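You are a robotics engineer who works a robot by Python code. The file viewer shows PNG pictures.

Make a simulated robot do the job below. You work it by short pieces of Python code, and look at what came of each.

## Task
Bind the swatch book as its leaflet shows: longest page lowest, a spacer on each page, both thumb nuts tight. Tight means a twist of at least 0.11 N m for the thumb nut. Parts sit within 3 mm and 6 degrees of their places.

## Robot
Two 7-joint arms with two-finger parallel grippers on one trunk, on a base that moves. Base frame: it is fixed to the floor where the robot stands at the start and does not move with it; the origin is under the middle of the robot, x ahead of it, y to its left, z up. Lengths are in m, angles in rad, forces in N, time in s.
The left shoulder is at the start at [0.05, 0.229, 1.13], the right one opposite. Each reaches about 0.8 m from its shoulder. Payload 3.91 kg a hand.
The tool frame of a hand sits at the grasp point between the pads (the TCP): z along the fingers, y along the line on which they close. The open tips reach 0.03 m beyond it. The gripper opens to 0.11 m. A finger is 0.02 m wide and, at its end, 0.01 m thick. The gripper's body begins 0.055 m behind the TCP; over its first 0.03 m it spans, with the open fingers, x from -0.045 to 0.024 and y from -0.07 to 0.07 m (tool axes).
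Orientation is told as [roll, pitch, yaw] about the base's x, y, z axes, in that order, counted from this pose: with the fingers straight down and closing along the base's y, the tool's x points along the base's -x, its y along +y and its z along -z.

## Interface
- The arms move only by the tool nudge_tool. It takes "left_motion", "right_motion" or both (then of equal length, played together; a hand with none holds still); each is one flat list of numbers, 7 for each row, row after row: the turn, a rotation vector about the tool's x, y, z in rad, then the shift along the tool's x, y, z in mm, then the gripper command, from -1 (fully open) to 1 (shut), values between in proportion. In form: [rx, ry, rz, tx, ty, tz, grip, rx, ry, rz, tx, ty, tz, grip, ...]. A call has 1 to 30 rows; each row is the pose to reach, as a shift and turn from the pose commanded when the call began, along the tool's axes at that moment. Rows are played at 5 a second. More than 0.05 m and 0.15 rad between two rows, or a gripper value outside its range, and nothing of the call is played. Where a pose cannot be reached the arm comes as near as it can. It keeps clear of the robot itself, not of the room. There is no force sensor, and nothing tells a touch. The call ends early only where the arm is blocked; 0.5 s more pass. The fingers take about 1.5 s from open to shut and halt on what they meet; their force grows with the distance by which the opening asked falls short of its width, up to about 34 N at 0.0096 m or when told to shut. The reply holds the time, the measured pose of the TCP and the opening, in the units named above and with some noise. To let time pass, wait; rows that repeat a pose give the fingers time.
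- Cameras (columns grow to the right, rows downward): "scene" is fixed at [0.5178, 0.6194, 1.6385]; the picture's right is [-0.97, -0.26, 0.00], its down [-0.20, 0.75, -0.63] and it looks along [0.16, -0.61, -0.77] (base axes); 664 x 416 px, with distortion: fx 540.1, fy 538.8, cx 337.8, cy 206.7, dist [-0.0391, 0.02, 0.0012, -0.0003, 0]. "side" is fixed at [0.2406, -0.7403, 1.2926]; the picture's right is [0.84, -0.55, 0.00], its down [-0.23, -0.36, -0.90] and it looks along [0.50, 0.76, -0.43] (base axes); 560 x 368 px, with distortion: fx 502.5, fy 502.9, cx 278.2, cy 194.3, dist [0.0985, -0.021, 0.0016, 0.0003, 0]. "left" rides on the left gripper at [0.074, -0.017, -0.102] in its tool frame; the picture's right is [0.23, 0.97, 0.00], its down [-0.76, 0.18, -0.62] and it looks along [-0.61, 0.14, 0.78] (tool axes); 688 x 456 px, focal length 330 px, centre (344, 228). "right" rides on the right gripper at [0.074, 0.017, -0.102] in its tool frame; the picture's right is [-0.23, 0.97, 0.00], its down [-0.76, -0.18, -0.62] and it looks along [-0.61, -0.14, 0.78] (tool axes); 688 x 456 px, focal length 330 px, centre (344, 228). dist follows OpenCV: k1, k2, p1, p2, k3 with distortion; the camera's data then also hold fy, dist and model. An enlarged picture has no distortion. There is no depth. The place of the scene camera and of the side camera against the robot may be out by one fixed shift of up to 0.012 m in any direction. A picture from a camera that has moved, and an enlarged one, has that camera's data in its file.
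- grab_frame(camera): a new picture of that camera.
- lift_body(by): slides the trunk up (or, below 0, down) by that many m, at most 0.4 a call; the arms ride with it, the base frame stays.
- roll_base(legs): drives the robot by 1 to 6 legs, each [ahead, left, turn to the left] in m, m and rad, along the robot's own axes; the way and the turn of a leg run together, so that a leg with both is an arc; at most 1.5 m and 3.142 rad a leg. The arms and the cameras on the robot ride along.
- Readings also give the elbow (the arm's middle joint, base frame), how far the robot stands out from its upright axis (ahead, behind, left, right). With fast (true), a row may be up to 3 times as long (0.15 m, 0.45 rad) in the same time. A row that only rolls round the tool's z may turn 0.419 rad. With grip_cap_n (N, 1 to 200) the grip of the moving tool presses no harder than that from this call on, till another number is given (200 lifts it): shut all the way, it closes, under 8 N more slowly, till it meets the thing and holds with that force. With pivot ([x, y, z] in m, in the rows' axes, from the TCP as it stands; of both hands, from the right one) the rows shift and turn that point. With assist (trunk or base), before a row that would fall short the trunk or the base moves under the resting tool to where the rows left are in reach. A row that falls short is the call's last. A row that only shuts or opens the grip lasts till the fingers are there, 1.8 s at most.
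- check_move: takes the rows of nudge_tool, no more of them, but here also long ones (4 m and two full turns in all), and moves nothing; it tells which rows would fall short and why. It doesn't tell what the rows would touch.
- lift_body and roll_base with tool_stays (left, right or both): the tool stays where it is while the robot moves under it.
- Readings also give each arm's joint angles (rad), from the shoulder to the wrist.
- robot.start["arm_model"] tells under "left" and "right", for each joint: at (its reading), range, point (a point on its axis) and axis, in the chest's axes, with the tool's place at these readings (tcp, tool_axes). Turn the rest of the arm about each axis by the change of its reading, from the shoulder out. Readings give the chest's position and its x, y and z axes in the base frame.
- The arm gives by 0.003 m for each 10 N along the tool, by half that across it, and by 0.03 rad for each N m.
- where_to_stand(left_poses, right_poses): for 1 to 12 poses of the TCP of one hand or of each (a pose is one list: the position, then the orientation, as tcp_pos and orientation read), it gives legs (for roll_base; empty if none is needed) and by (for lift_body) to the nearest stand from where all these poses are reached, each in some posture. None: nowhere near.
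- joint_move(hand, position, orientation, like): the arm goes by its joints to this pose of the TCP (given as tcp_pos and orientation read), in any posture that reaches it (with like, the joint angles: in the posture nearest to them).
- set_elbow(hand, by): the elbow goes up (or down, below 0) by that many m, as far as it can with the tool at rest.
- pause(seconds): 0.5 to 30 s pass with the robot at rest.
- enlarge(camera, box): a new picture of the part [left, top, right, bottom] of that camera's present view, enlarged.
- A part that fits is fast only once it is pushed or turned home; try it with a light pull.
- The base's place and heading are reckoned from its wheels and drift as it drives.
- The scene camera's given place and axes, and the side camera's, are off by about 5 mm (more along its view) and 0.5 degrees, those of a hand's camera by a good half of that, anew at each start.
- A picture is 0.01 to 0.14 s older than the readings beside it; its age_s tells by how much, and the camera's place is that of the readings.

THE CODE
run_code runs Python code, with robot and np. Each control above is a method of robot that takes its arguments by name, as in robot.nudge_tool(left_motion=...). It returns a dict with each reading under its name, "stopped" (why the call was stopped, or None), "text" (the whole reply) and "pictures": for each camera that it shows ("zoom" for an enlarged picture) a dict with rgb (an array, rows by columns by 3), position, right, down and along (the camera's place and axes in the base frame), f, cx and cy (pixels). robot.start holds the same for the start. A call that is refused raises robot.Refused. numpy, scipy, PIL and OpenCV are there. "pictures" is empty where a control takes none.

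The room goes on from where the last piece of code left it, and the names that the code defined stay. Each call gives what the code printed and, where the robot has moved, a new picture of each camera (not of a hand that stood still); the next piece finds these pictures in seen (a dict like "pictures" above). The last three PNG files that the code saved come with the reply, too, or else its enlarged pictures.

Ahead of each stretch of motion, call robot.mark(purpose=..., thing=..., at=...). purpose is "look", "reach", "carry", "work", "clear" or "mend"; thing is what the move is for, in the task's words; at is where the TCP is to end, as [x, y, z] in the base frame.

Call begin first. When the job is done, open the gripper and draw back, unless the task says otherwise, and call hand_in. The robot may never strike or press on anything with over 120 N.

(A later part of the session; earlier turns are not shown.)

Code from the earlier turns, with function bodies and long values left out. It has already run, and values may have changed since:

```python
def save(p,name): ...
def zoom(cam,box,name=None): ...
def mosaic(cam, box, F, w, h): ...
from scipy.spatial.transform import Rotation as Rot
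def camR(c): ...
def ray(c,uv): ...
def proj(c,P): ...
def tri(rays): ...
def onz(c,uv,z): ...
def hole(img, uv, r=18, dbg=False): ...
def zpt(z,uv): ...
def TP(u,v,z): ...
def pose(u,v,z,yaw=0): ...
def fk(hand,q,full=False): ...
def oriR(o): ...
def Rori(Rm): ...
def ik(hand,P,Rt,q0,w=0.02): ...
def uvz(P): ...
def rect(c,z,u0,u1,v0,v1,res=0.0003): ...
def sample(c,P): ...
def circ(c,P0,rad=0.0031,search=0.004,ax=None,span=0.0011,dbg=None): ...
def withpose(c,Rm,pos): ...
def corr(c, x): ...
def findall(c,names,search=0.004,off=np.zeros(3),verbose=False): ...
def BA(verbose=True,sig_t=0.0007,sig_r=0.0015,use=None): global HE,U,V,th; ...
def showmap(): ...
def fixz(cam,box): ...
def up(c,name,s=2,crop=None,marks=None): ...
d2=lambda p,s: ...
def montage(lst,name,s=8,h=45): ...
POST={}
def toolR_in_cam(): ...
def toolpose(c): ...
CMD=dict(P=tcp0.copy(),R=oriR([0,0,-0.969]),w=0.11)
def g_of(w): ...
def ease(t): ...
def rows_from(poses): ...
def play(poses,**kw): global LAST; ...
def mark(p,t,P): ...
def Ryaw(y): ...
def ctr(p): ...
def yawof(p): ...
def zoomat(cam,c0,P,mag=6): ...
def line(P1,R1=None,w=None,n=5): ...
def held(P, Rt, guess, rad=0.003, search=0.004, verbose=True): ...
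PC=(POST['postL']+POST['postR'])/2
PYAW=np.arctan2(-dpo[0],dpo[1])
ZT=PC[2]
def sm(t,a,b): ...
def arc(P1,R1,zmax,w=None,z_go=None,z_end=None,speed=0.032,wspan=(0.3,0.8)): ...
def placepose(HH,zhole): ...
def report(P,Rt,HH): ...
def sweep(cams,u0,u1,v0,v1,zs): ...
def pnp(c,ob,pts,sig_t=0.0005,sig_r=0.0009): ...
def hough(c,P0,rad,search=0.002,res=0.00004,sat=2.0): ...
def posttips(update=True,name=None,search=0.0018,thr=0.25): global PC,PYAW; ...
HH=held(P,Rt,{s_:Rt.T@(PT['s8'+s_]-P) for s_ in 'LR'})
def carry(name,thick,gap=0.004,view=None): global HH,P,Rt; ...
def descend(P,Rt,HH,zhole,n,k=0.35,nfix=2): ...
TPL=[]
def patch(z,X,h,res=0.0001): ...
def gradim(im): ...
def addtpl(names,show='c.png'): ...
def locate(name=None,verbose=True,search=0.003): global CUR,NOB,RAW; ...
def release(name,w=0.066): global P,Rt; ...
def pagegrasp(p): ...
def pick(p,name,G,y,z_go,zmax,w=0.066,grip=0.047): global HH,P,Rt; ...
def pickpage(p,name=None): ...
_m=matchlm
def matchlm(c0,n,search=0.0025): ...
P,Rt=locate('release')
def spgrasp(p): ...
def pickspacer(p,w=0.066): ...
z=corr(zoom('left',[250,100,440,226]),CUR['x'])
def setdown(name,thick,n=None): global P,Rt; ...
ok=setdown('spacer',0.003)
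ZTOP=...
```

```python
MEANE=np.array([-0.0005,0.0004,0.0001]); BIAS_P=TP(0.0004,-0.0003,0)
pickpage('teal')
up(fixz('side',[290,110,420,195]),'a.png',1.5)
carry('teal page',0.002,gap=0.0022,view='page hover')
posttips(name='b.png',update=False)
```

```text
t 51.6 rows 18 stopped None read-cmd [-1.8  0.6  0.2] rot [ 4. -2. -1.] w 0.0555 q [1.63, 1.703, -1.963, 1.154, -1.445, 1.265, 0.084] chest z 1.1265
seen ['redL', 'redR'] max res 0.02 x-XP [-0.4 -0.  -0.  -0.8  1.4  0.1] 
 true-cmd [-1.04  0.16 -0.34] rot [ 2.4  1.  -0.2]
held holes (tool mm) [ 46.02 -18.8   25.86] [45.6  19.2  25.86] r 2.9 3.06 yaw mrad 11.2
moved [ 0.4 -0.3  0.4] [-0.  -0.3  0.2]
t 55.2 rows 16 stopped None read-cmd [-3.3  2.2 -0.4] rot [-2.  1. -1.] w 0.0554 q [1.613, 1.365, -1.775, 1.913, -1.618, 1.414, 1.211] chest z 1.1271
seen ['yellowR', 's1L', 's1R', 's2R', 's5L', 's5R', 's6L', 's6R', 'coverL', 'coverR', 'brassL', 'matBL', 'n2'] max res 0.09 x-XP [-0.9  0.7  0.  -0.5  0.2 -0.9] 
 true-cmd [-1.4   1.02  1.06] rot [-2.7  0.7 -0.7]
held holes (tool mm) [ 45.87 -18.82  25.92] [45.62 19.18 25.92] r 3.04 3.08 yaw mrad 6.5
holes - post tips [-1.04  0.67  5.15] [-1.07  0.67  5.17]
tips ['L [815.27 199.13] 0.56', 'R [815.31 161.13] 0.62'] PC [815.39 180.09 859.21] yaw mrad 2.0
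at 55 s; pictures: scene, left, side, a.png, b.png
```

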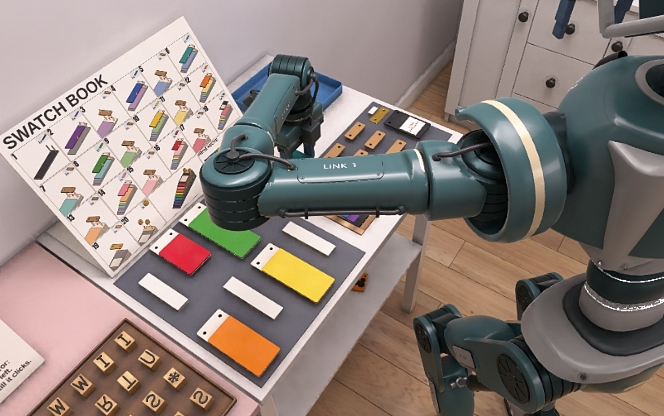

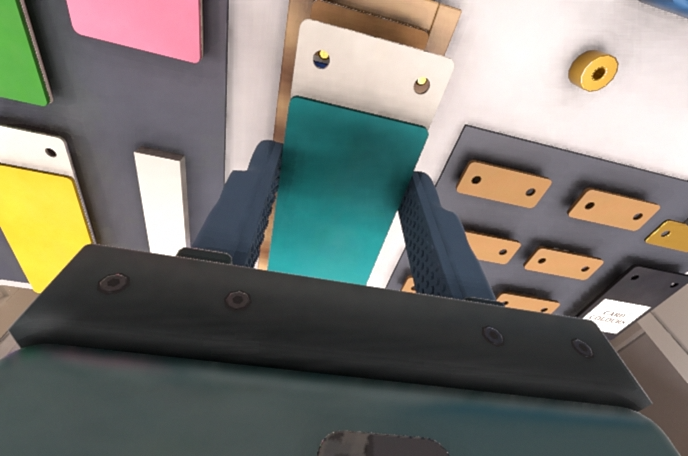

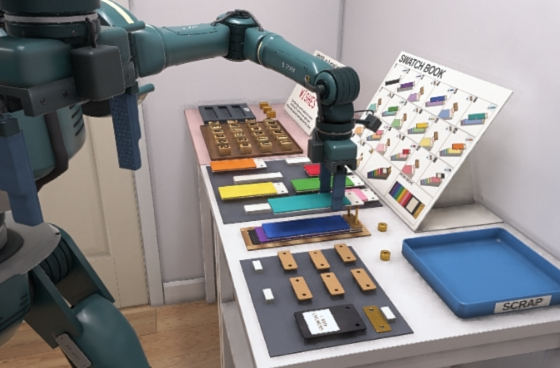

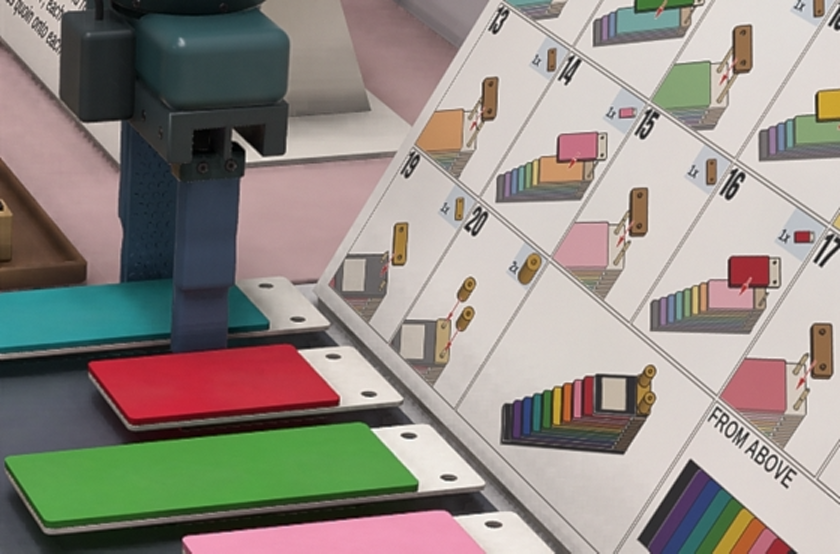

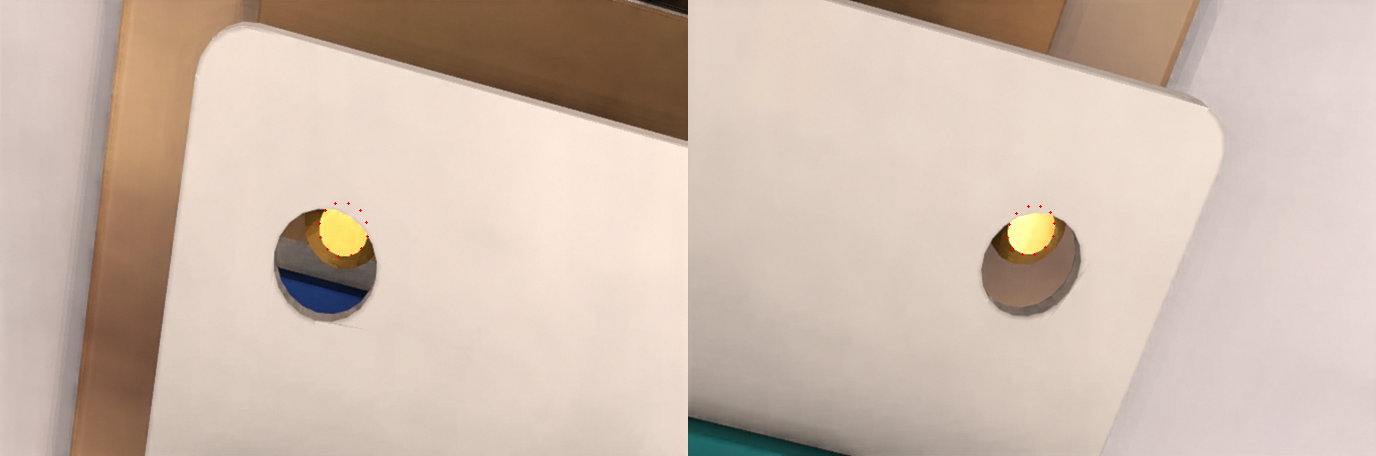

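```python
HH=held(P,Rt,HH,search=0)
ok=setdown('teal page',0.002); print(ok)
if ok:
    release('teal page'); ZTOP+=0.002
up(fixz('side',[305,185,398,246]),'a.png',1.5)
```

```text
held holes (tool mm) [ 45.86 -18.82  25.92] [45.62 19.18 25.92] r 3.04 3.08 yaw mrad 6.5
sideways [ 0.86 -0.4 ] down -44.1
t 57.4 rows 9 stopped None read-cmd [-0.3  0.2 -0.3] rot [-2.  0.  1.] w 0.0554 q [1.517, 1.328, -1.81, 1.868, -1.672, 1.297, 1.216] chest z 1.1272
seen ['s1L', 's1R', 's2R', 's5L', 'matBL'] max res 0.18 x-XP [-0.   0.3 -0.5 -0.3 -0.6 -0.6] 
 true-cmd [-0.36 -0.41  0.49] rot [-2.5 -0.5  1.6]
holes - post tips [  0.72  -1.13 -39.57] [  0.87  -1.13 -39.55]
tips ['L [815.71 198.13] 0.56', 'R [815.71 160.13] 0.94'] PC [815.39 180.09 859.21] yaw mrad 2.0
True
t 57.9 rows 1 stopped None read-cmd [-0.3  0.3 -0.4] rot [-0. -0.  1.] w 0.0662 q [1.517, 1.326, -1.81, 1.868, -1.672, 1.297, 1.218] chest z 1.1271
seen ['s1L', 's1R', 's2R', 's5L', 'matBL'] max res 0.15 x-XP [ 0.2  0.1 -0.6 -0.2 -1.1 -0.1] 
 true-cmd [-0.26 -0.35 -0.34] rot [-1.3 -0.5  1.6]
tips ['L [815.71 198.13] 0.52', 'R [815.67 160.13] 0.94'] PC [815.69 179.13 859.21] yaw mrad 0.4
at 58 s; pictures: scene, left, side, b.png, a.png
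```

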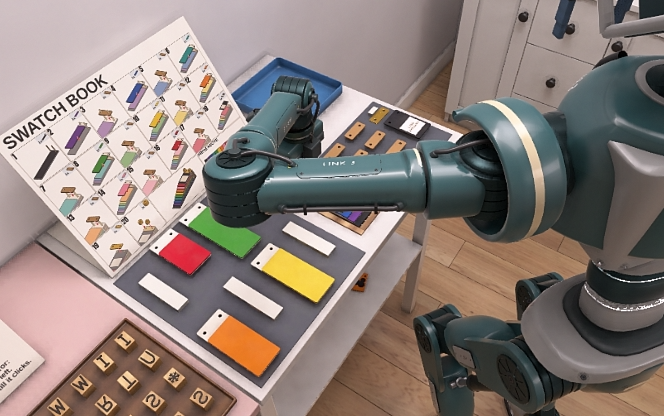

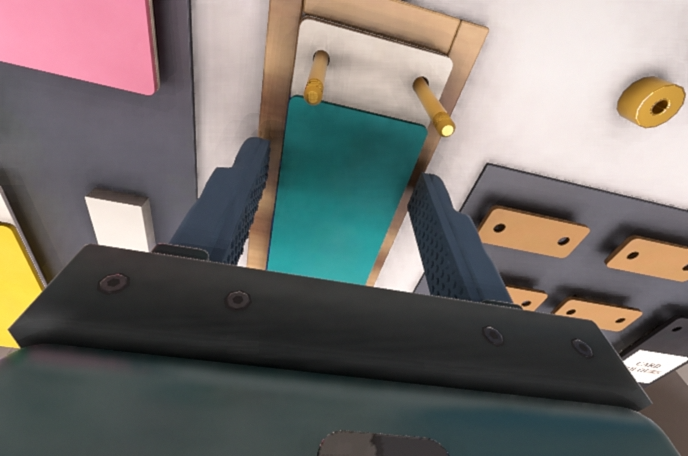

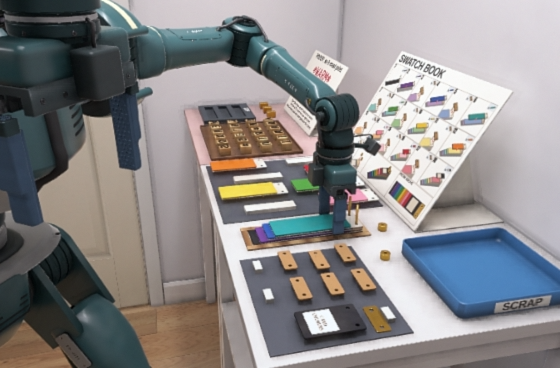

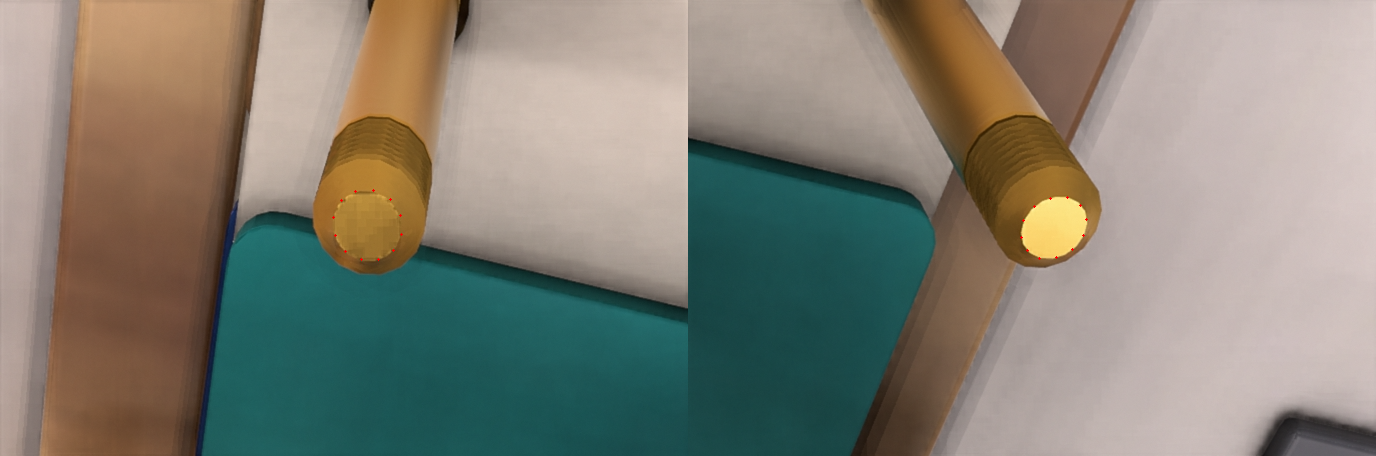

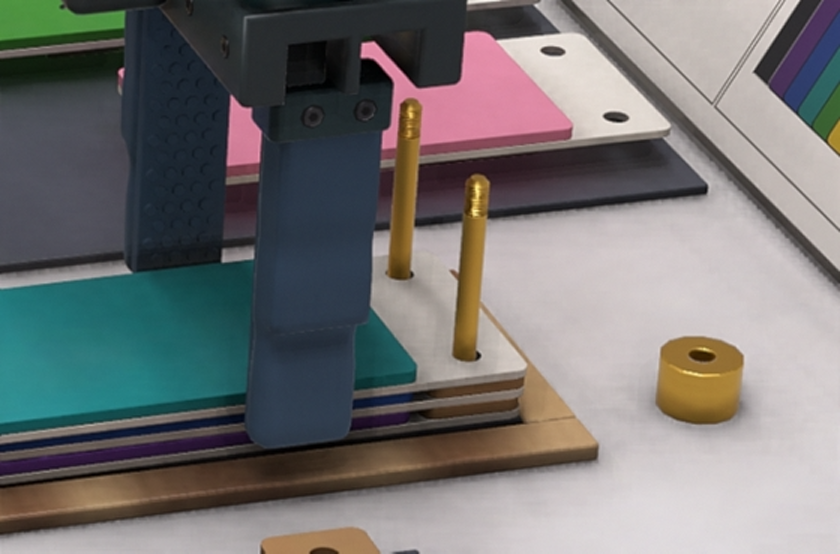

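```python
def descend(P,Rt,HH,zhole,n,k=0.65,k1=0.25,nfix=1):
    e=uvz(P-CMD['P']); d=Rt@(HH['L']-HH['R']); dy=(PYAW-np.arctan2(-d[0],d[1]))*0.6
    Rz=Rot.from_euler('z',dy).as_matrix(); arm=Rt@(HH['L']+HH['R'])/2; out=[]
    def aim(kk):
        Pn=CMD['P']+TP(*((1-kk)*MEANE+kk*e)); lat=PC-(Pn+Rz@arm); lat[2]=0; return lat,zhole-(Pn+arm)[2]
    l0,_=aim(k); l1,dz=aim(k1)
    for i in range(1,n+1):
        t=ease(i/n); lat=l0+(l1-l0)*np.clip((t*abs(dz)-0.006)/0.025,0,1)
        out.append((CMD['P']+lat+[0,0,dz*t],Rz@CMD['R'],CMD['w']))
    print('sideways',(uvz(l0)*1000).round(2)[:2],(uvz(l1)*1000).round(2)[:2],'down',round(dz*1000,1))
    return out
def setdown(name,thick,n=None):
    global P,Rt
    tipbelow=0.030-(HH['L'][2]+HH['R'][2])/2
    zh=ZTOP+0.0008+max(tipbelow,thick)
    dz=(P+Rt@HH['L'])[2]-zh
    ps=descend(P,Rt,HH,zh,n or int(np.clip(round(dz/0.009)+4,4,10)))
    mark('carry',name,ps[-1][0]); play(ps)
    P,Rt=locate('down'); e=report(P,Rt,HH)
    new=posttips(update=False,name='b.png',thr=0.35)
    return len(new)==2
def finish(name,thick):
    global ZTOP
    ok=setdown(name,thick); print('threaded',ok)
    if ok: release(name); ZTOP+=thick
    up(fixz('side',[305,180,398,241]),'a.png',1.5)
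    return ok
def spview():
    z=corr(zoom('left',[250,100,440,226]),CUR['x'])
    up(z,'b.png',1.5,marks=[proj(z,POST['post'+s_]-[0,0,dz]) for s_ in 'LR' for dz in (0,ZT-ZTOP)])
MEANE=np.array([-0.0006,0.0003,0.0001]); BIAS_P=TP(0.0006,-0.0003,0)
pickspacer('s3')
carry('spacer',0.003,gap=0.0025,view='spacer hover'); spview()
```

```text
t 60.4 rows 9 stopped None read-cmd [-4.8 -0.6 -1.4] rot [-1. -1.  1.] w 0.0555 q [1.517, 1.038, -1.854, 2.117, -1.772, 1.307, 1.761] chest z 1.1268
seen ['s2L', 's2R', 's6L', 's6R', 's7L', 's7R'] max res 0.04 x-XP [ 0.3  1.   0.2  0.5  0.1 -1.1] 
 true-cmd [-1.37 -0.25 -1.4 ] rot [-1.7 -0.1  1.1]
held holes (tool mm) [  0.7  -18.95  23.83] [ 0.81 19.05 23.83] r 3.06 3.06 yaw mrad -2.8
moved [-0.1 -0.6  0.1] [ 0.  -0.6  0.1]
t 62.8 rows 10 stopped None read-cmd [-2.1 -0.9  0.5] rot [-1. -1.  4.] w 0.0554 q [1.6, 1.285, -1.759, 1.712, -1.587, 1.412, 1.077] chest z 1.1278
seen ['yellowR', 's1R', 's5L', 's5R', 's6L', 's6R', 'brassL', 'brassR', 'crL', 'crR', 'n1', 'n2'] max res 0.08 x-XP [-0.8 -1.  -0.   0.   0.6 -0.9] 
 true-cmd [ 0.01 -0.39  1.74] rot [-2.4 -1.3  4.3]
held holes (tool mm) [  0.72 -18.97  23.85] [ 0.81 19.03 23.85] r 3.08 3.09 yaw mrad -2.5
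holes - post tips [ 0.53 -0.7   7.23] [ 0.69 -0.7   7.24]
at 63 s; pictures: scene, left, side, b.png
```

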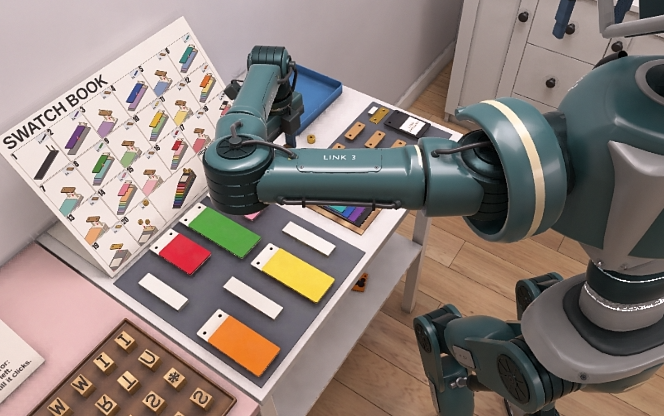

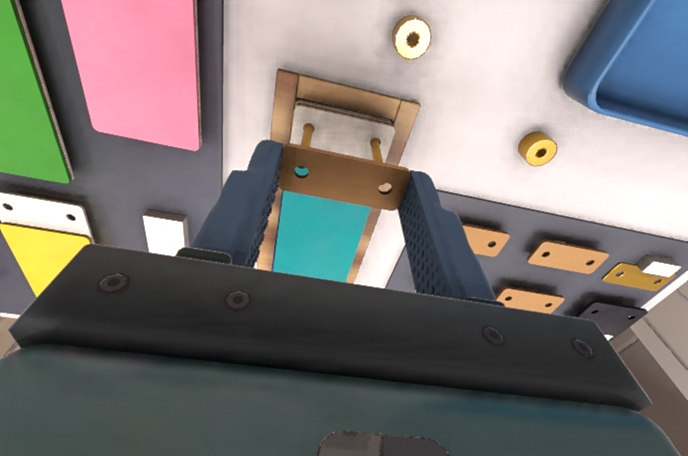

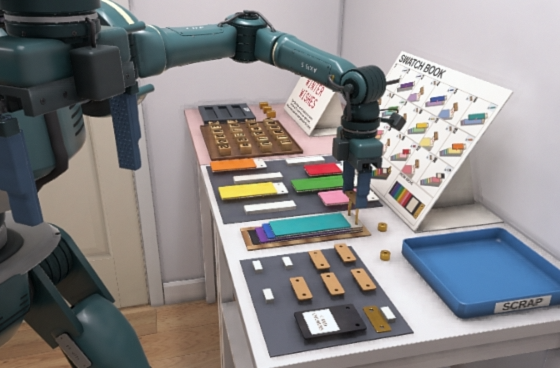

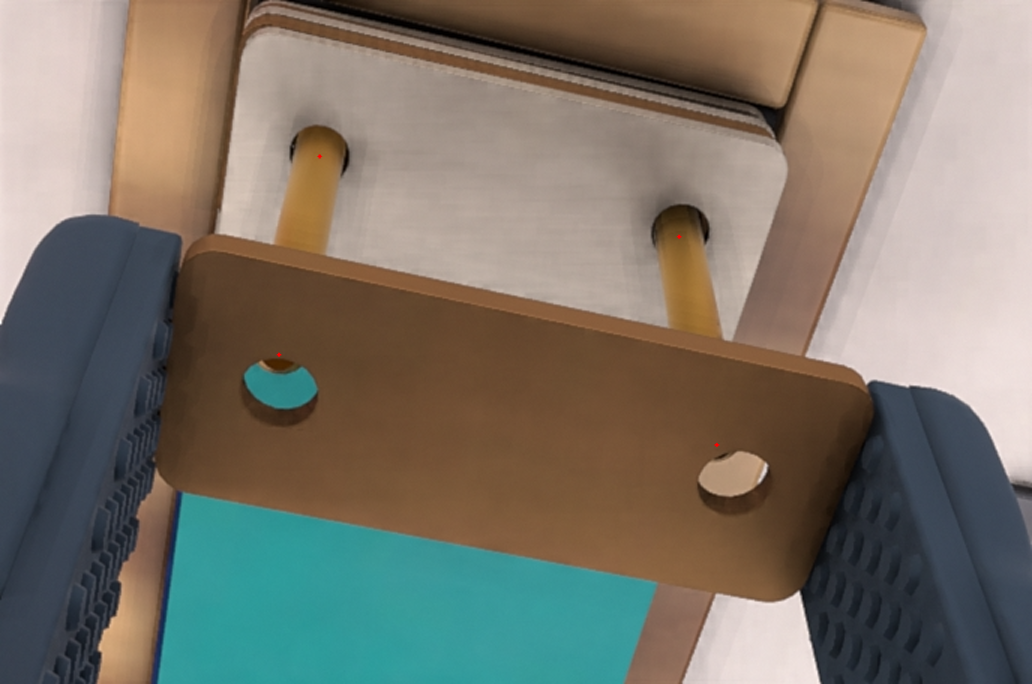

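```python
if finish('spacer',0.003):
    pickpage('green')
    carry('green page',0.002,gap=0.0025,view='page hover')
    posttips(name='b.png',update=False)
```

```text
sideways [-0.39  0.46] [-0.15  0.18] down -41.2
t 64.9 rows 9 stopped None read-cmd [-3.3  2.  -0.9] rot [-0. -1. -2.] w 0.0554 q [1.513, 1.267, -1.787, 1.689, -1.623, 1.304, 1.073] chest z 1.1278
seen ['s1R', 's5L', 's5R', 'brassL', 'crL', 'crR', 'n1', 'n2'] max res 0.15 x-XP [-0.2 -0.1  0.4  0.7  0.5 -1.5] 
 true-cmd [-2.    0.14  0.4 ] rot [-1.6 -0.2 -2.7]
holes - post tips [ -1.48   0.03 -35.34] [ -1.68   0.03 -35.35]
tips ['L [814.64 198.49] 0.75', 'R [814.7  160.53] 0.62'] PC [815.69 179.13 859.21] yaw mrad 0.4
threaded True
t 65.5 rows 1 stopped None read-cmd [-3.   1.5 -0.8] rot [-0. -1. -2.] w 0.0665 q [1.511, 1.265, -1.787, 1.688, -1.623, 1.304, 1.073] chest z 1.1278
seen ['s1R', 's5L', 's5R', 'brassL', 'crL', 'crR', 'n1', 'n2'] max res 0.13 x-XP [-0.   0.2  0.2  0.9  0.1 -1.1] 
 true-cmd [-1.54 -0.52 -0.18] rot [-1.8 -0.4 -2.4]
tips ['L [814.64 198.49] 0.72', 'R [814.7  160.57] 0.58'] PC [814.67 179.53 859.21] yaw mrad 1.0
t 69.0 rows 13 stopped None read-cmd [-1.4  3.4 -0.4] rot [-2. -2.  1.] w 0.0555 q [1.489, 1.574, -1.799, 1.48, -1.541, 1.262, 0.55] chest z 1.1278
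seen ['pinkL', 'pinkR', 'redR'] max res 0.03 x-XP [-0.2 -1.1  1.5 -0.7  0.7 -0.4] 
 true-cmd [-1.2   1.9   0.83] rot [-4.2 -0.   1.2]
held holes (tool mm) [ 45.38 -19.54  27.49] [45.62 18.46 27.49] r 2.9 3.05 yaw mrad -6.3
moved [-0.3  2.1 -0.2] [ 0.   2.1 -0.1]
t 71.7 rows 11 stopped None read-cmd [-1.8  0.9 -0.2] rot [-2. -2. -3.] w 0.0555 q [1.651, 1.361, -1.808, 1.913, -1.611, 1.417, 1.194] chest z 1.1272
seen ['yellowR', 's1L', 's1R', 's2R', 's5L', 's5R', 's6L', 's6R', 'coverL', 'coverR', 'brassL', 'matBL', 'n2'] max res 0.09 x-XP [-0.9 -0.8 -0.  -0.8  0.8  0.9] 
 true-cmd [-1.2   0.75  0.39] rot [-1.3 -1.9 -1.4]
held holes (tool mm) [ 45.2  -19.55  27.51] [45.63 18.44 27.51] r 3.05 3.07 yaw mrad -11.3
holes - post tips [-0.56  0.4   4.92] [-0.61  0.4   4.89]
tips ['L [814.45 198.61] 0.91', 'R [814.49 160.57] 0.89'] PC [814.67 179.53 859.21] yaw mrad 1.0
at 72 s; pictures: scene, left, side, a.png, b.png
```

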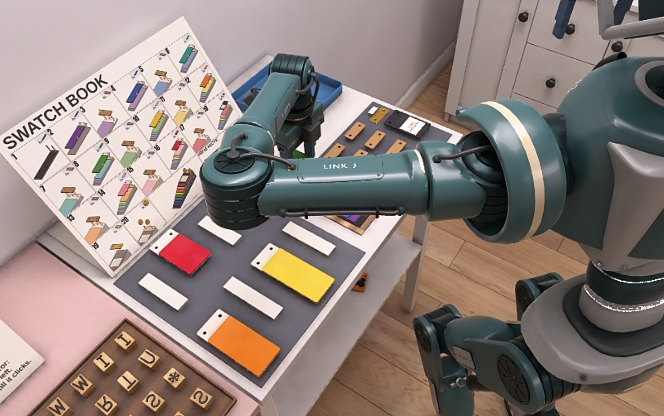

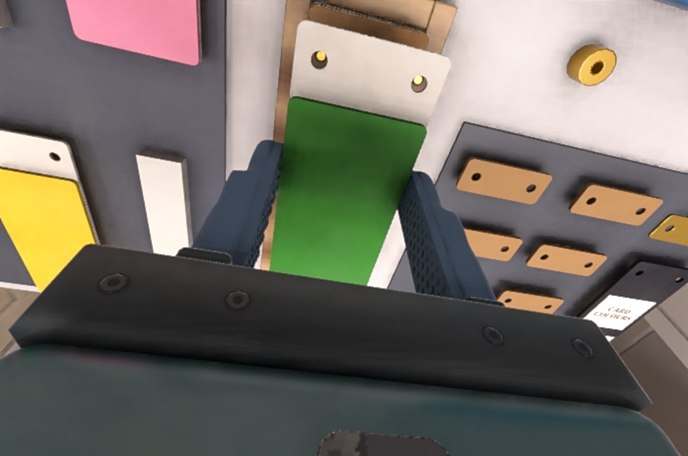

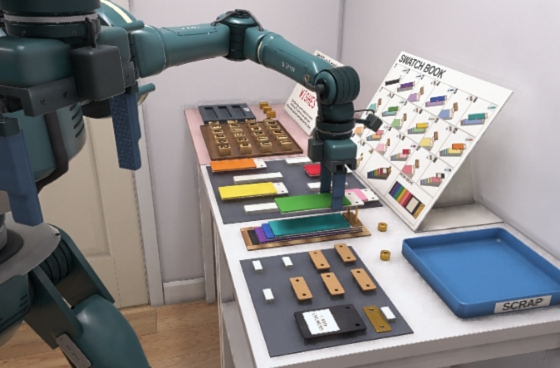

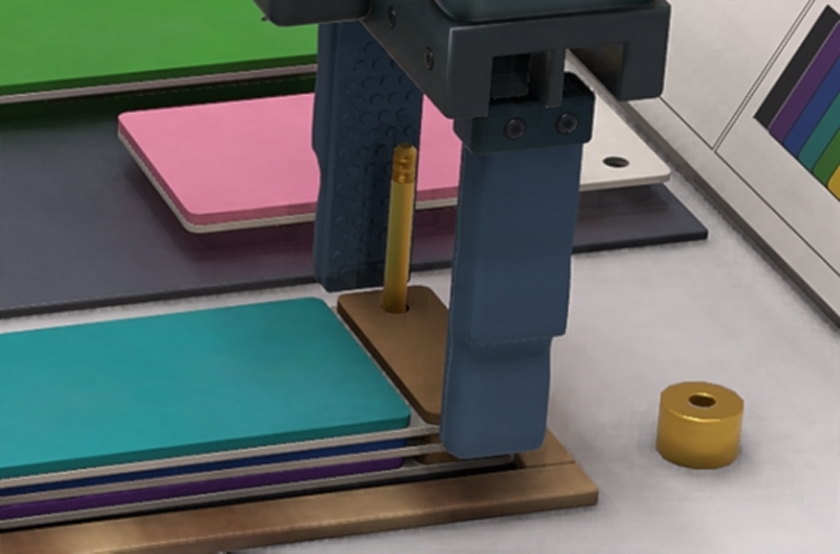

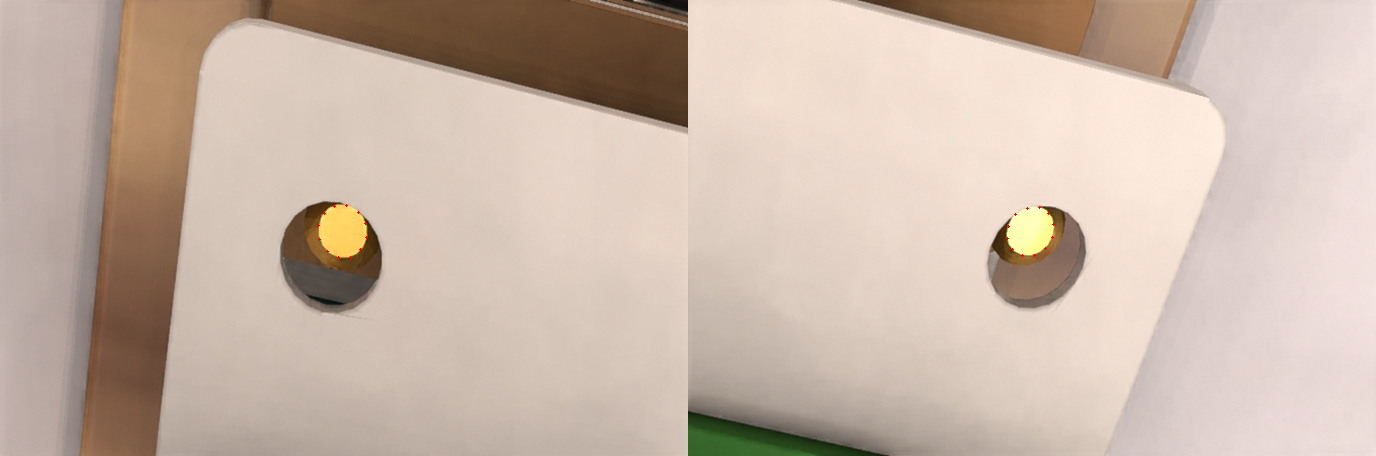

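```python
MEANE=np.array([-0.0008,0.0003,0.0002]); BIAS_P=TP(0.0007,-0.0003,-0.0002)
posttips(); HH=held(P,Rt,HH,search=0)
if finish('green page',0.002):
    pickspacer('s7')
    carry('spacer',0.003,gap=0.0025,view='spacer hover'); spview()
```

```text
tips ['L [814.45 198.61] 0.91', 'R [814.49 160.57] 0.91'] PC [814.47 179.59 859.21] yaw mrad 1.0
held holes (tool mm) [ 45.2  -19.55  27.51] [45.63 18.44 27.51] r 3.05 3.07 yaw mrad -11.3
sideways [ 0.33 -0.1 ] [0.17 0.08] down -40.7
t 73.7 rows 9 stopped None read-cmd [-3.2  2.4  0.1] rot [-2. -3. -3.] w 0.0555 q [1.564, 1.34, -1.841, 1.888, -1.665, 1.311, 1.201] chest z 1.1272
seen ['s1L', 's1R', 's2R', 's5L', 's6L', 's6R', 'matBL', 'n2'] max res 0.26 x-XP [ 0.2 -1.3 -0.4  0.3  0.4  1.1] 
 true-cmd [-1.3   0.89  0.9 ] rot [-1.1 -2.7 -0. ]
holes - post tips [ -0.43   0.54 -35.2 ] [ -0.32   0.54 -35.24]
tips ['L [814.61 199.07] 0.85', 'R [814.73 161.11] 0.95'] PC [814.47 179.59 859.21] yaw mrad 1.0
threaded True
t 74.3 rows 1 stopped None read-cmd [-3.3  2.5 -0. ] rot [-2. -3. -3.] w 0.0663 q [1.564, 1.34, -1.841, 1.888, -1.665, 1.311, 1.201] chest z 1.1272
seen ['s1L', 's1R', 's2R', 's5L', 's6L', 's6R', 'matBL', 'n2'] max res 0.26 x-XP [ 1.2 -1.6  0.3 -0.3  0.3  1.4] 
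 true-cmd [-1.63  1.66  0.41] rot [-0.9 -3.1 -0.6]
tips ['L [814.41 199.11] 0.86', 'R [814.57 161.11] 0.95'] PC [814.49 180.11 859.21] yaw mrad 2.5
t 77.5 rows 12 stopped None read-cmd [-2.2  1.  -0.7] rot [-1.  4.  3.] w 0.0555 q [1.504, 0.768, -1.806, 1.902, -1.707, 1.321, 1.806] chest z 1.1275
seen ['s6L', 's6R', 'coverL', 'coverR'] max res 0.04 x-XP [ 0.2  0.5 -0.7  0.2 -0.8  0.2] 
 true-cmd [-0.29 -0.21 -0.74] rot [-2.9  3.3  0.9]
held holes (tool mm) [ -0.61 -19.    24.4 ] [-0.48 19.   24.4 ] r 3.06 3.06 yaw mrad -3.6
moved [-0.2 -0.5  0.1] [-0.1 -0.5  0.1]
t 80.3 rows 12 stopped None read-cmd [-1.1 -0.1 -0.7] rot [-1.  4.  4.] w 0.0552 q [1.592, 1.286, -1.754, 1.705, -1.583, 1.41, 1.068] chest z 1.1285
seen ['yellowL', 'yellowR', 's1R', 's5L', 's5R', 's6L', 's6R', 'brassL', 'brassR', 'crL', 'crR', 'n1', 'n2'] max res 0.09 x-XP [-0.4 -0.5 -0.2  0.2  0.9 -0.8] 
 true-cmd [0.1  0.3  0.52] rot [-3.1  4.9  2.1]
held holes (tool mm) [ -0.65 -18.98  24.5 ] [-0.52 19.02 24.5 ] r 3.07 3.07 yaw mrad -3.4
holes - post tips [ 0.61 -0.03  5.8 ] [ 0.69 -0.03  5.84]
at 80 s; pictures: scene, left, side, a.png, b.png
```

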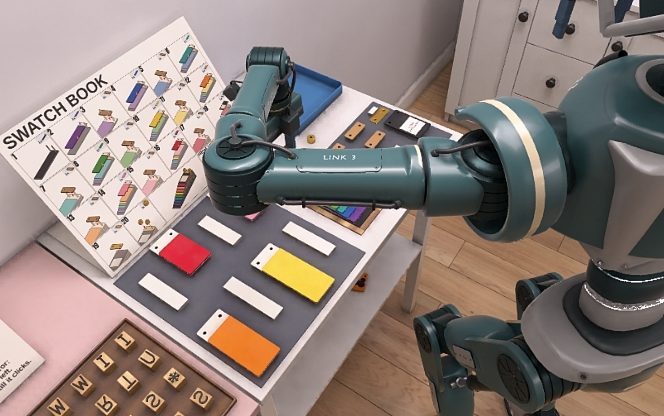

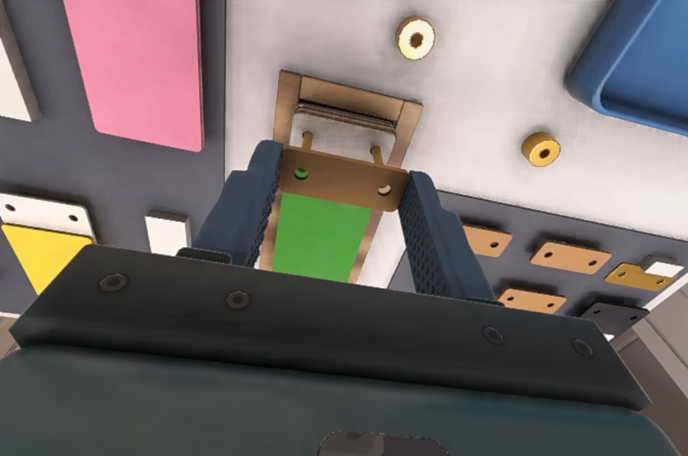

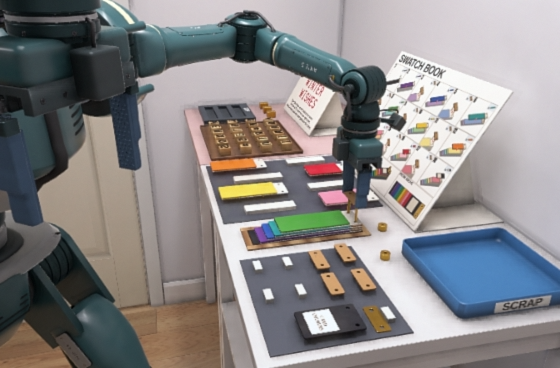

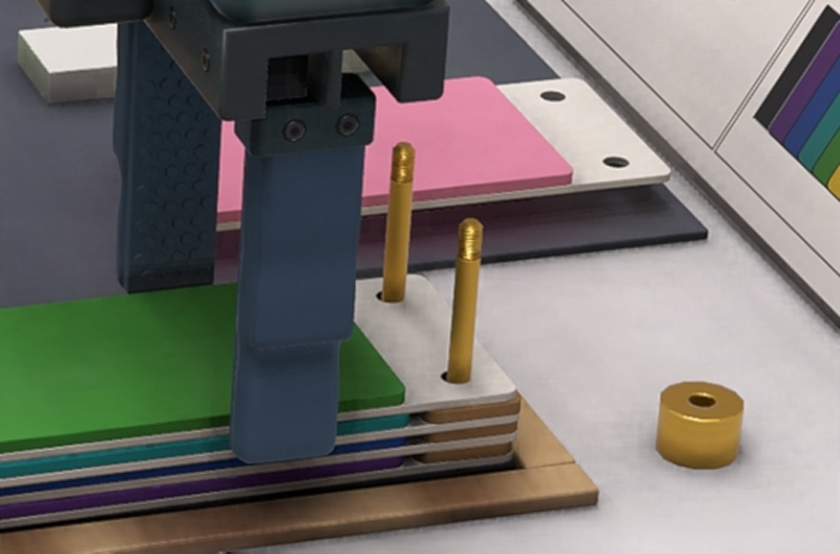

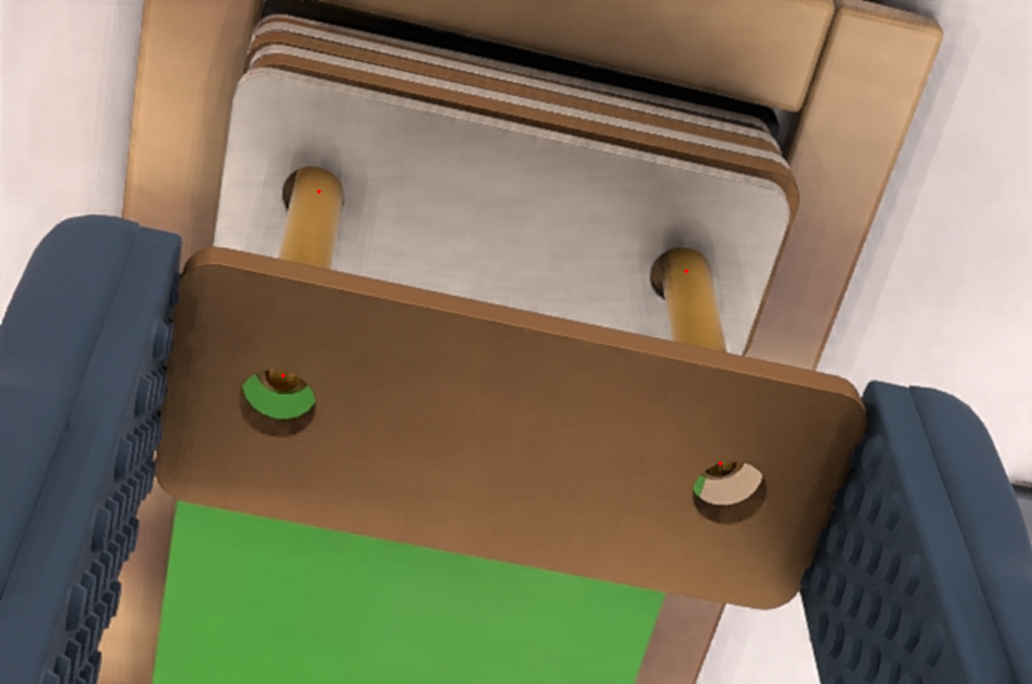

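```python
def pagehover(p,name=None,thick=0.002):
    global HH
    carry(name or p+' page',thick,gap=0.0025,view='page hover')
    posttips(name='b.png',thr=0.45); H2=held(P,Rt,HH,search=0,verbose=False)
    if H2 is not None and max(np.linalg.norm(H2[s_]-HH[s_]) for s_ in 'LR')<0.0007: HH=H2
    report(P,Rt,HH)
if finish('spacer',0.003):
    pickpage('yellow'); pagehover('yellow')
```

```text
sideways [-0.33  0.03] [0.03 0.03] down -36.4
t 82.3 rows 8 stopped None read-cmd [-2.6  0.3  0.3] rot [-1.  4.  5.] w 0.0552 q [1.517, 1.269, -1.778, 1.684, -1.614, 1.318, 1.072] chest z 1.1285
seen ['s1R', 's5L', 's5R', 'brassL', 'crL', 'crR', 'n1', 'n2'] max res 0.11 x-XP [-0.4 -1.1  1.8 -0.4  0.7  0.5] 
 true-cmd [-0.88  0.27  0.53] rot [-3.1  4.5  3.8]
holes - post tips [ -0.34  -0.03 -30.58] [ -0.25  -0.03 -30.54]
tips ['L [814.52 198.99] 0.65', 'R [814.74 161.07] 0.71'] PC [814.49 180.11 859.21] yaw mrad 2.5
threaded True
t 82.9 rows 1 stopped None read-cmd [-2.8  0.3  0.2] rot [-1.  4.  5.] w 0.0665 q [1.517, 1.269, -1.778, 1.684, -1.614, 1.318, 1.072] chest z 1.1285
seen ['s1R', 's5L', 's5R', 'brassL', 'crL', 'crR', 'n1', 'n2'] max res 0.1 x-XP [-0.3 -1.3  2.  -0.4  0.5  0.9] 
 true-cmd [-1.09  0.44 -0.03] rot [-2.9  4.4  3.3]
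tips ['L [814.56 198.99] 0.64', 'R [814.74 161.07] 0.68'] PC [814.65 180.03 859.21] yaw mrad 3.6
t 86.6 rows 14 stopped None read-cmd [-1.5  1.2 -0.5] rot [-1.  4.  0.] w 0.055 q [1.595, 2.051, -1.955, 2.203, -1.798, 1.29, 0.836] chest z 1.1283
seen [] max res None x-XP [0. 0. 0. 0. 0. 0.] 
 true-cmd [0.74 0.05 0.21] rot [-4.9  3.9 -0.3]
held holes (tool mm) [ 45.12 -18.8   25.82] [44.94 19.2  25.82] r 3.05 3.07 yaw mrad 4.9
moved [ 1.5 -0.5  0.6] [ 1.3 -0.5  0.7]
t 89.3 rows 11 stopped None read-cmd [-0.7 -0.5  0.9] rot [1. 3. 0.] w 0.0549 q [1.639, 1.353, -1.803, 1.897, -1.606, 1.414, 1.204] chest z 1.127
seen ['s1L', 's1R', 's2R', 's5L', 's5R', 's6L', 's6R', 'coverL', 'coverR', 'brassL', 'matBL', 'n2'] max res 0.07 x-XP [ 0.1 -1.  -0.1  0.2  0.7 -0.1] 
 true-cmd [ 0.87 -1.11  0.24] rot [-2.5  4.6  2.2]
held holes (tool mm) [ 45.13 -18.82  25.81] [44.94 19.18 25.81] r 3.04 3.07 yaw mrad 5.0
holes - post tips [ 1.37 -1.33  4.26] [ 1.46 -1.33  4.28]
tips disagree
tips ['L [814.46 199.07] 0.84', 'R [814.84 160.35] 0.53'] PC [814.65 180.03 859.21] yaw mrad 3.6
holes - post tips [ 1.38 -1.3   4.26] [ 1.46 -1.3   4.28]
at 89 s; pictures: scene, left, side, a.png, b.png
```

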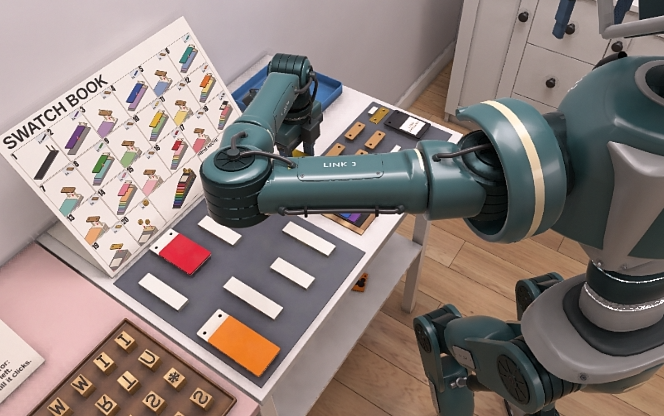

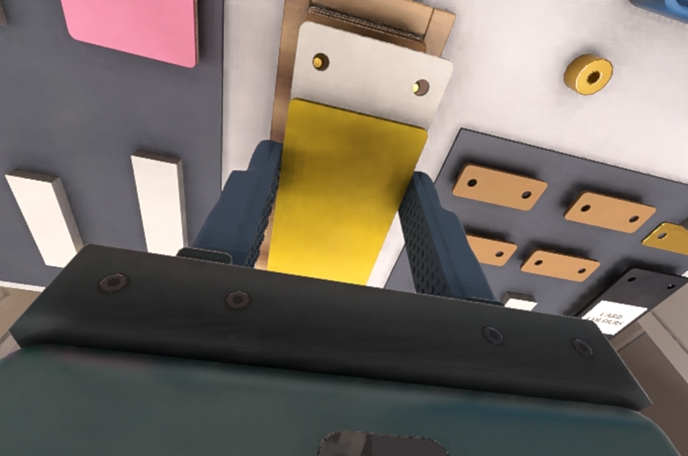

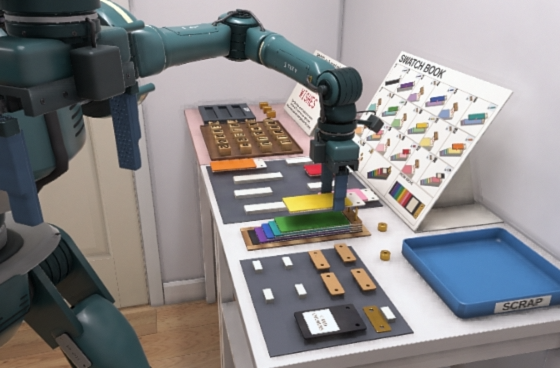

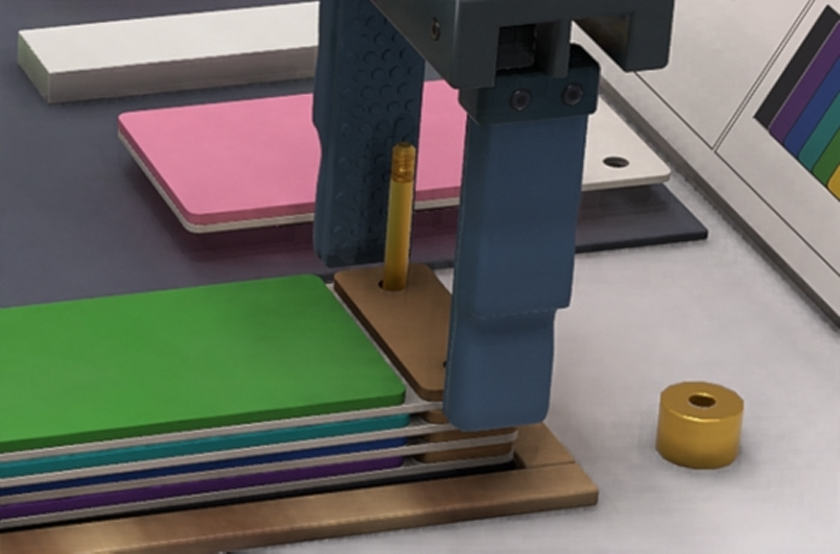

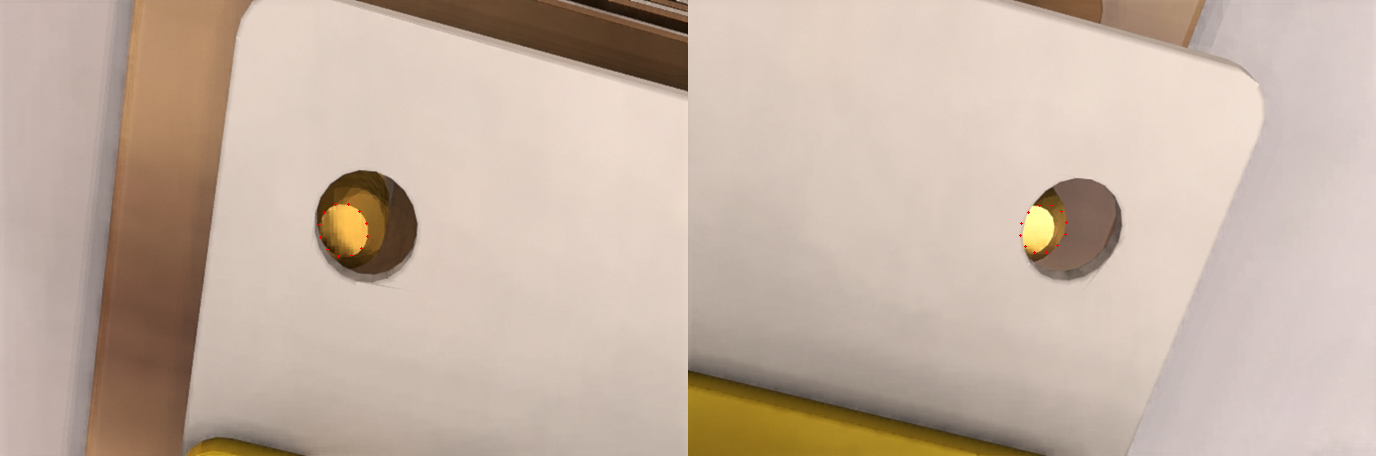

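```python
def thread(name,thick,k=0.62):
    global P,Rt
    ps=descend(P,Rt,HH,ZT+thick-0.004,4,k=k,k1=k)
    mark('carry',name,ps[-1][0]); play(ps)
    P,Rt=locate('thread'); report(P,Rt,HH); return posttips(name='b.png',thr=0.45)
thread('yellow page',0.002)
up(fixz('side',[305,180,398,241]),'a.png',1.5)
```

```text
sideways [-0.78  0.82] [-0.78  0.82] down -6.3
t 90.5 rows 4 stopped None read-cmd [-2.  -0.2 -1.5] rot [1. 3. 2.] w 0.0549 q [1.623, 1.356, -1.808, 1.902, -1.616, 1.396, 1.206] chest z 1.127
seen ['s1L', 's1R', 's2R', 's5L', 's5R', 's6L', 's6R', 'coverL', 'brassL', 'matBL', 'n2'] max res 0.08 x-XP [ 0.2  0.3  1.2  0.6 -0.4  0.4] 
 true-cmd [-0.41 -1.   -0.1 ] rot [-1.1  4.9  2.6]
holes - post tips [-0.68 -0.37 -2.32] [-0.63 -0.37 -2.35]
tips ['L [814.42 199.11] 0.89', 'R [814.56 161.11] 0.94'] PC [814.49 180.11 859.21] yaw mrad 3.6
at 90 s; pictures: scene, left, side, b.png, a.png
```

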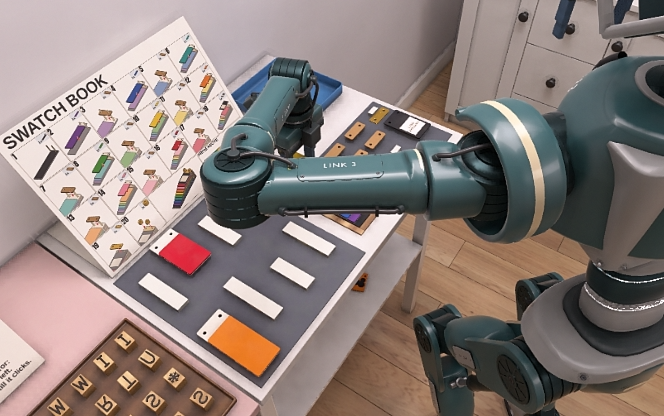

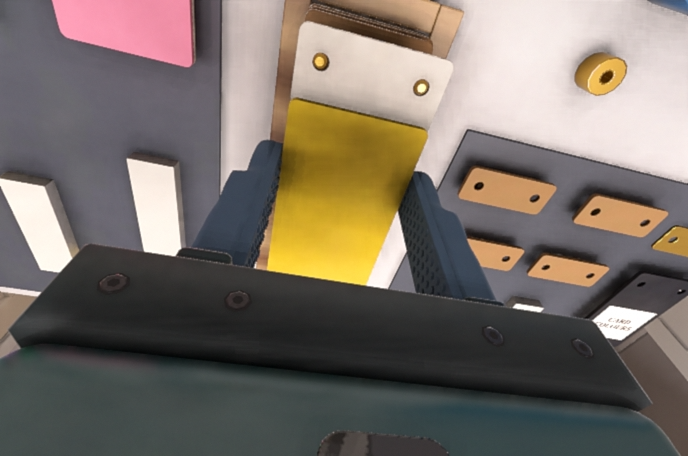

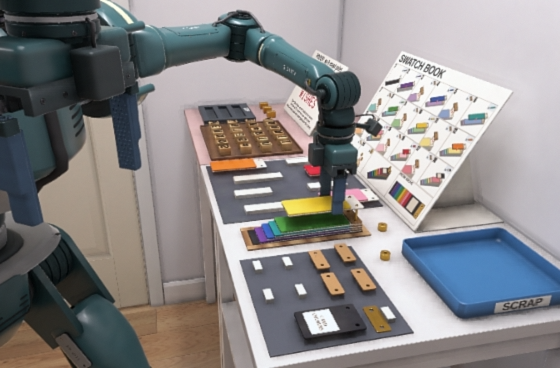

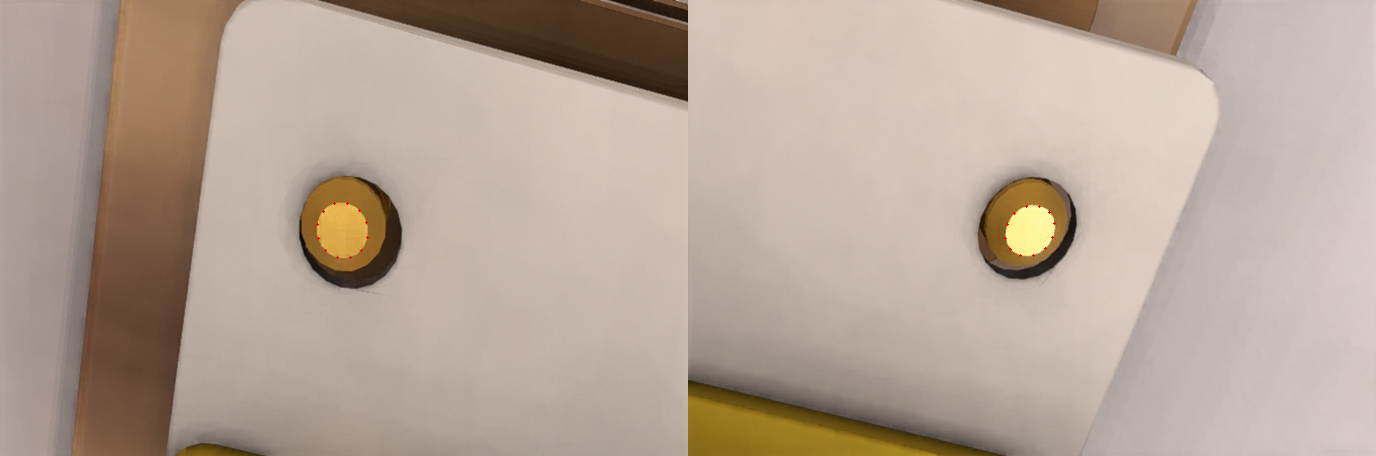

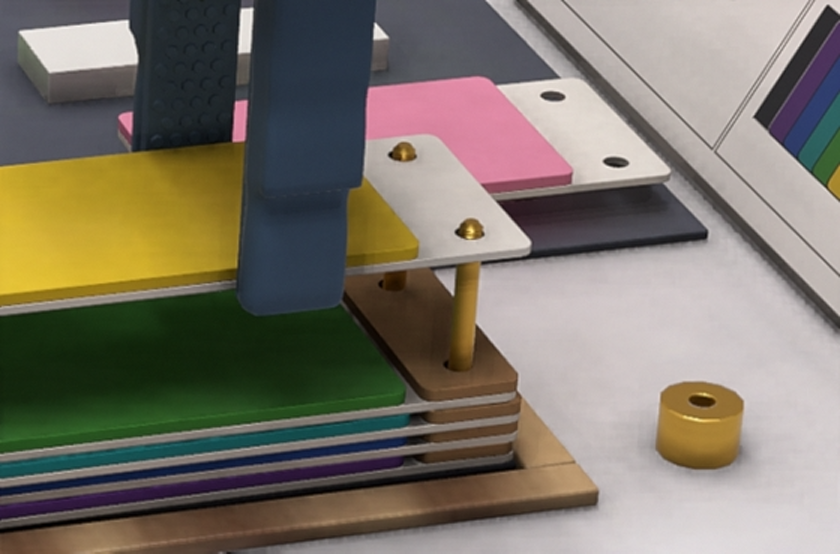

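```python
def spgrasp(p): return ctr(p)+TP(0,0.0004,0.030-0.0044),yawof(p)+np.pi
if finish('yellow page',0.002):
    pickspacer('s6',w=0.0608)
    up(zoom('left',[100,60,450,260]),'c.png',1.5)
    carry('spacer',0.003,gap=0.0025,view='spacer hover'); spview()
```

```text
sideways [0.63 0.03] [ 0.79 -0.49] down -27.1
t 92.1 rows 7 stopped None read-cmd [-1.2  0.1  0. ] rot [1. 3. 2.] w 0.0549 q [1.567, 1.34, -1.829, 1.88, -1.648, 1.325, 1.206] chest z 1.127
seen ['s1L', 's1R', 's2R', 's5L', 's5R', 's6L', 's6R', 'coverL', 'matBL', 'n2'] max res 0.32 x-XP [-0.2 -0.4  0.6 -0.   0.  -0.8] 
 true-cmd [-0.22  0.49  0.37] rot [-2.5  4.6  3.1]
holes - post tips [  0.45   0.58 -28.98] [  0.49   0.58 -28.96]
tips ['L [814.46 199.11] 0.46', 'R [814.56 161.11] 0.93'] PC [814.49 180.11 859.21] yaw mrad 3.6
threaded True
t 92.7 rows 1 stopped None read-cmd [-1.3  0.  -0.3] rot [1. 3. 2.] w 0.0665 q [1.566, 1.34, -1.829, 1.88, -1.649, 1.325, 1.206] chest z 1.127
seen ['s1L', 's1R', 's2R', 's5L', 's5R', 's6L', 's6R', 'coverL', 'matBL', 'n2'] max res 0.31 x-XP [-0.  -0.4  0.3 -0.1 -0.  -0.7] 
 true-cmd [-0.22  0.41 -0.11] rot [-2.1  4.3  3.4]
tips ['L [814.46 199.11] 0.46', 'R [814.6  161.07] 0.93'] PC [814.53 180.09 859.21] yaw mrad 3.6
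t 95.6 rows 11 stopped None read-cmd [-0.9  1.1 -0.7] rot [3. 4. 2.] w 0.0554 q [1.506, 0.78, -1.796, 1.738, -1.658, 1.316, 1.625] chest z 1.1271
seen ['s2L', 's2R', 's5L', 's5R', 'coverL', 'coverR', 'brassR'] max res 0.06 x-XP [-0.1  0.3  0.4 -1.  -0.1 -0.6] 
 true-cmd [ 0.91  0.48 -0.75] rot [0.2 4.1 3.4]
held holes (tool mm) [ -1.8  -19.01  24.56] [-1.66 18.99 24.56] r 3.06 3.06 yaw mrad -3.9
moved [-0.3  0.6  0.2] [-0.   0.6  0.1]
t 98.4 rows 11 stopped None read-cmd [-2.6  1.  -1. ] rot [3. 4. 3.] w 0.0554 q [1.587, 1.285, -1.756, 1.707, -1.587, 1.408, 1.073] chest z 1.1305
seen ['s1R', 's5L', 's5R', 'brassL', 'brassR', 'crL', 'crR', 'n1', 'n2'] max res 0.06 x-XP [-0.8  0.3 -0.7  0.5  1.4  1.3] 
 true-cmd [-1.76 -0.09 -0.21] rot [0.7 3.8 4.2]
held holes (tool mm) [ -1.78 -19.    24.58] [-1.64 19.   24.58] r 3.07 3.08 yaw mrad -3.9
holes - post tips [-1.27 -0.33  5.15] [-1.11 -0.33  5.05]
at 98 s; pictures: scene, left, side, a.png, c.png, b.png
```

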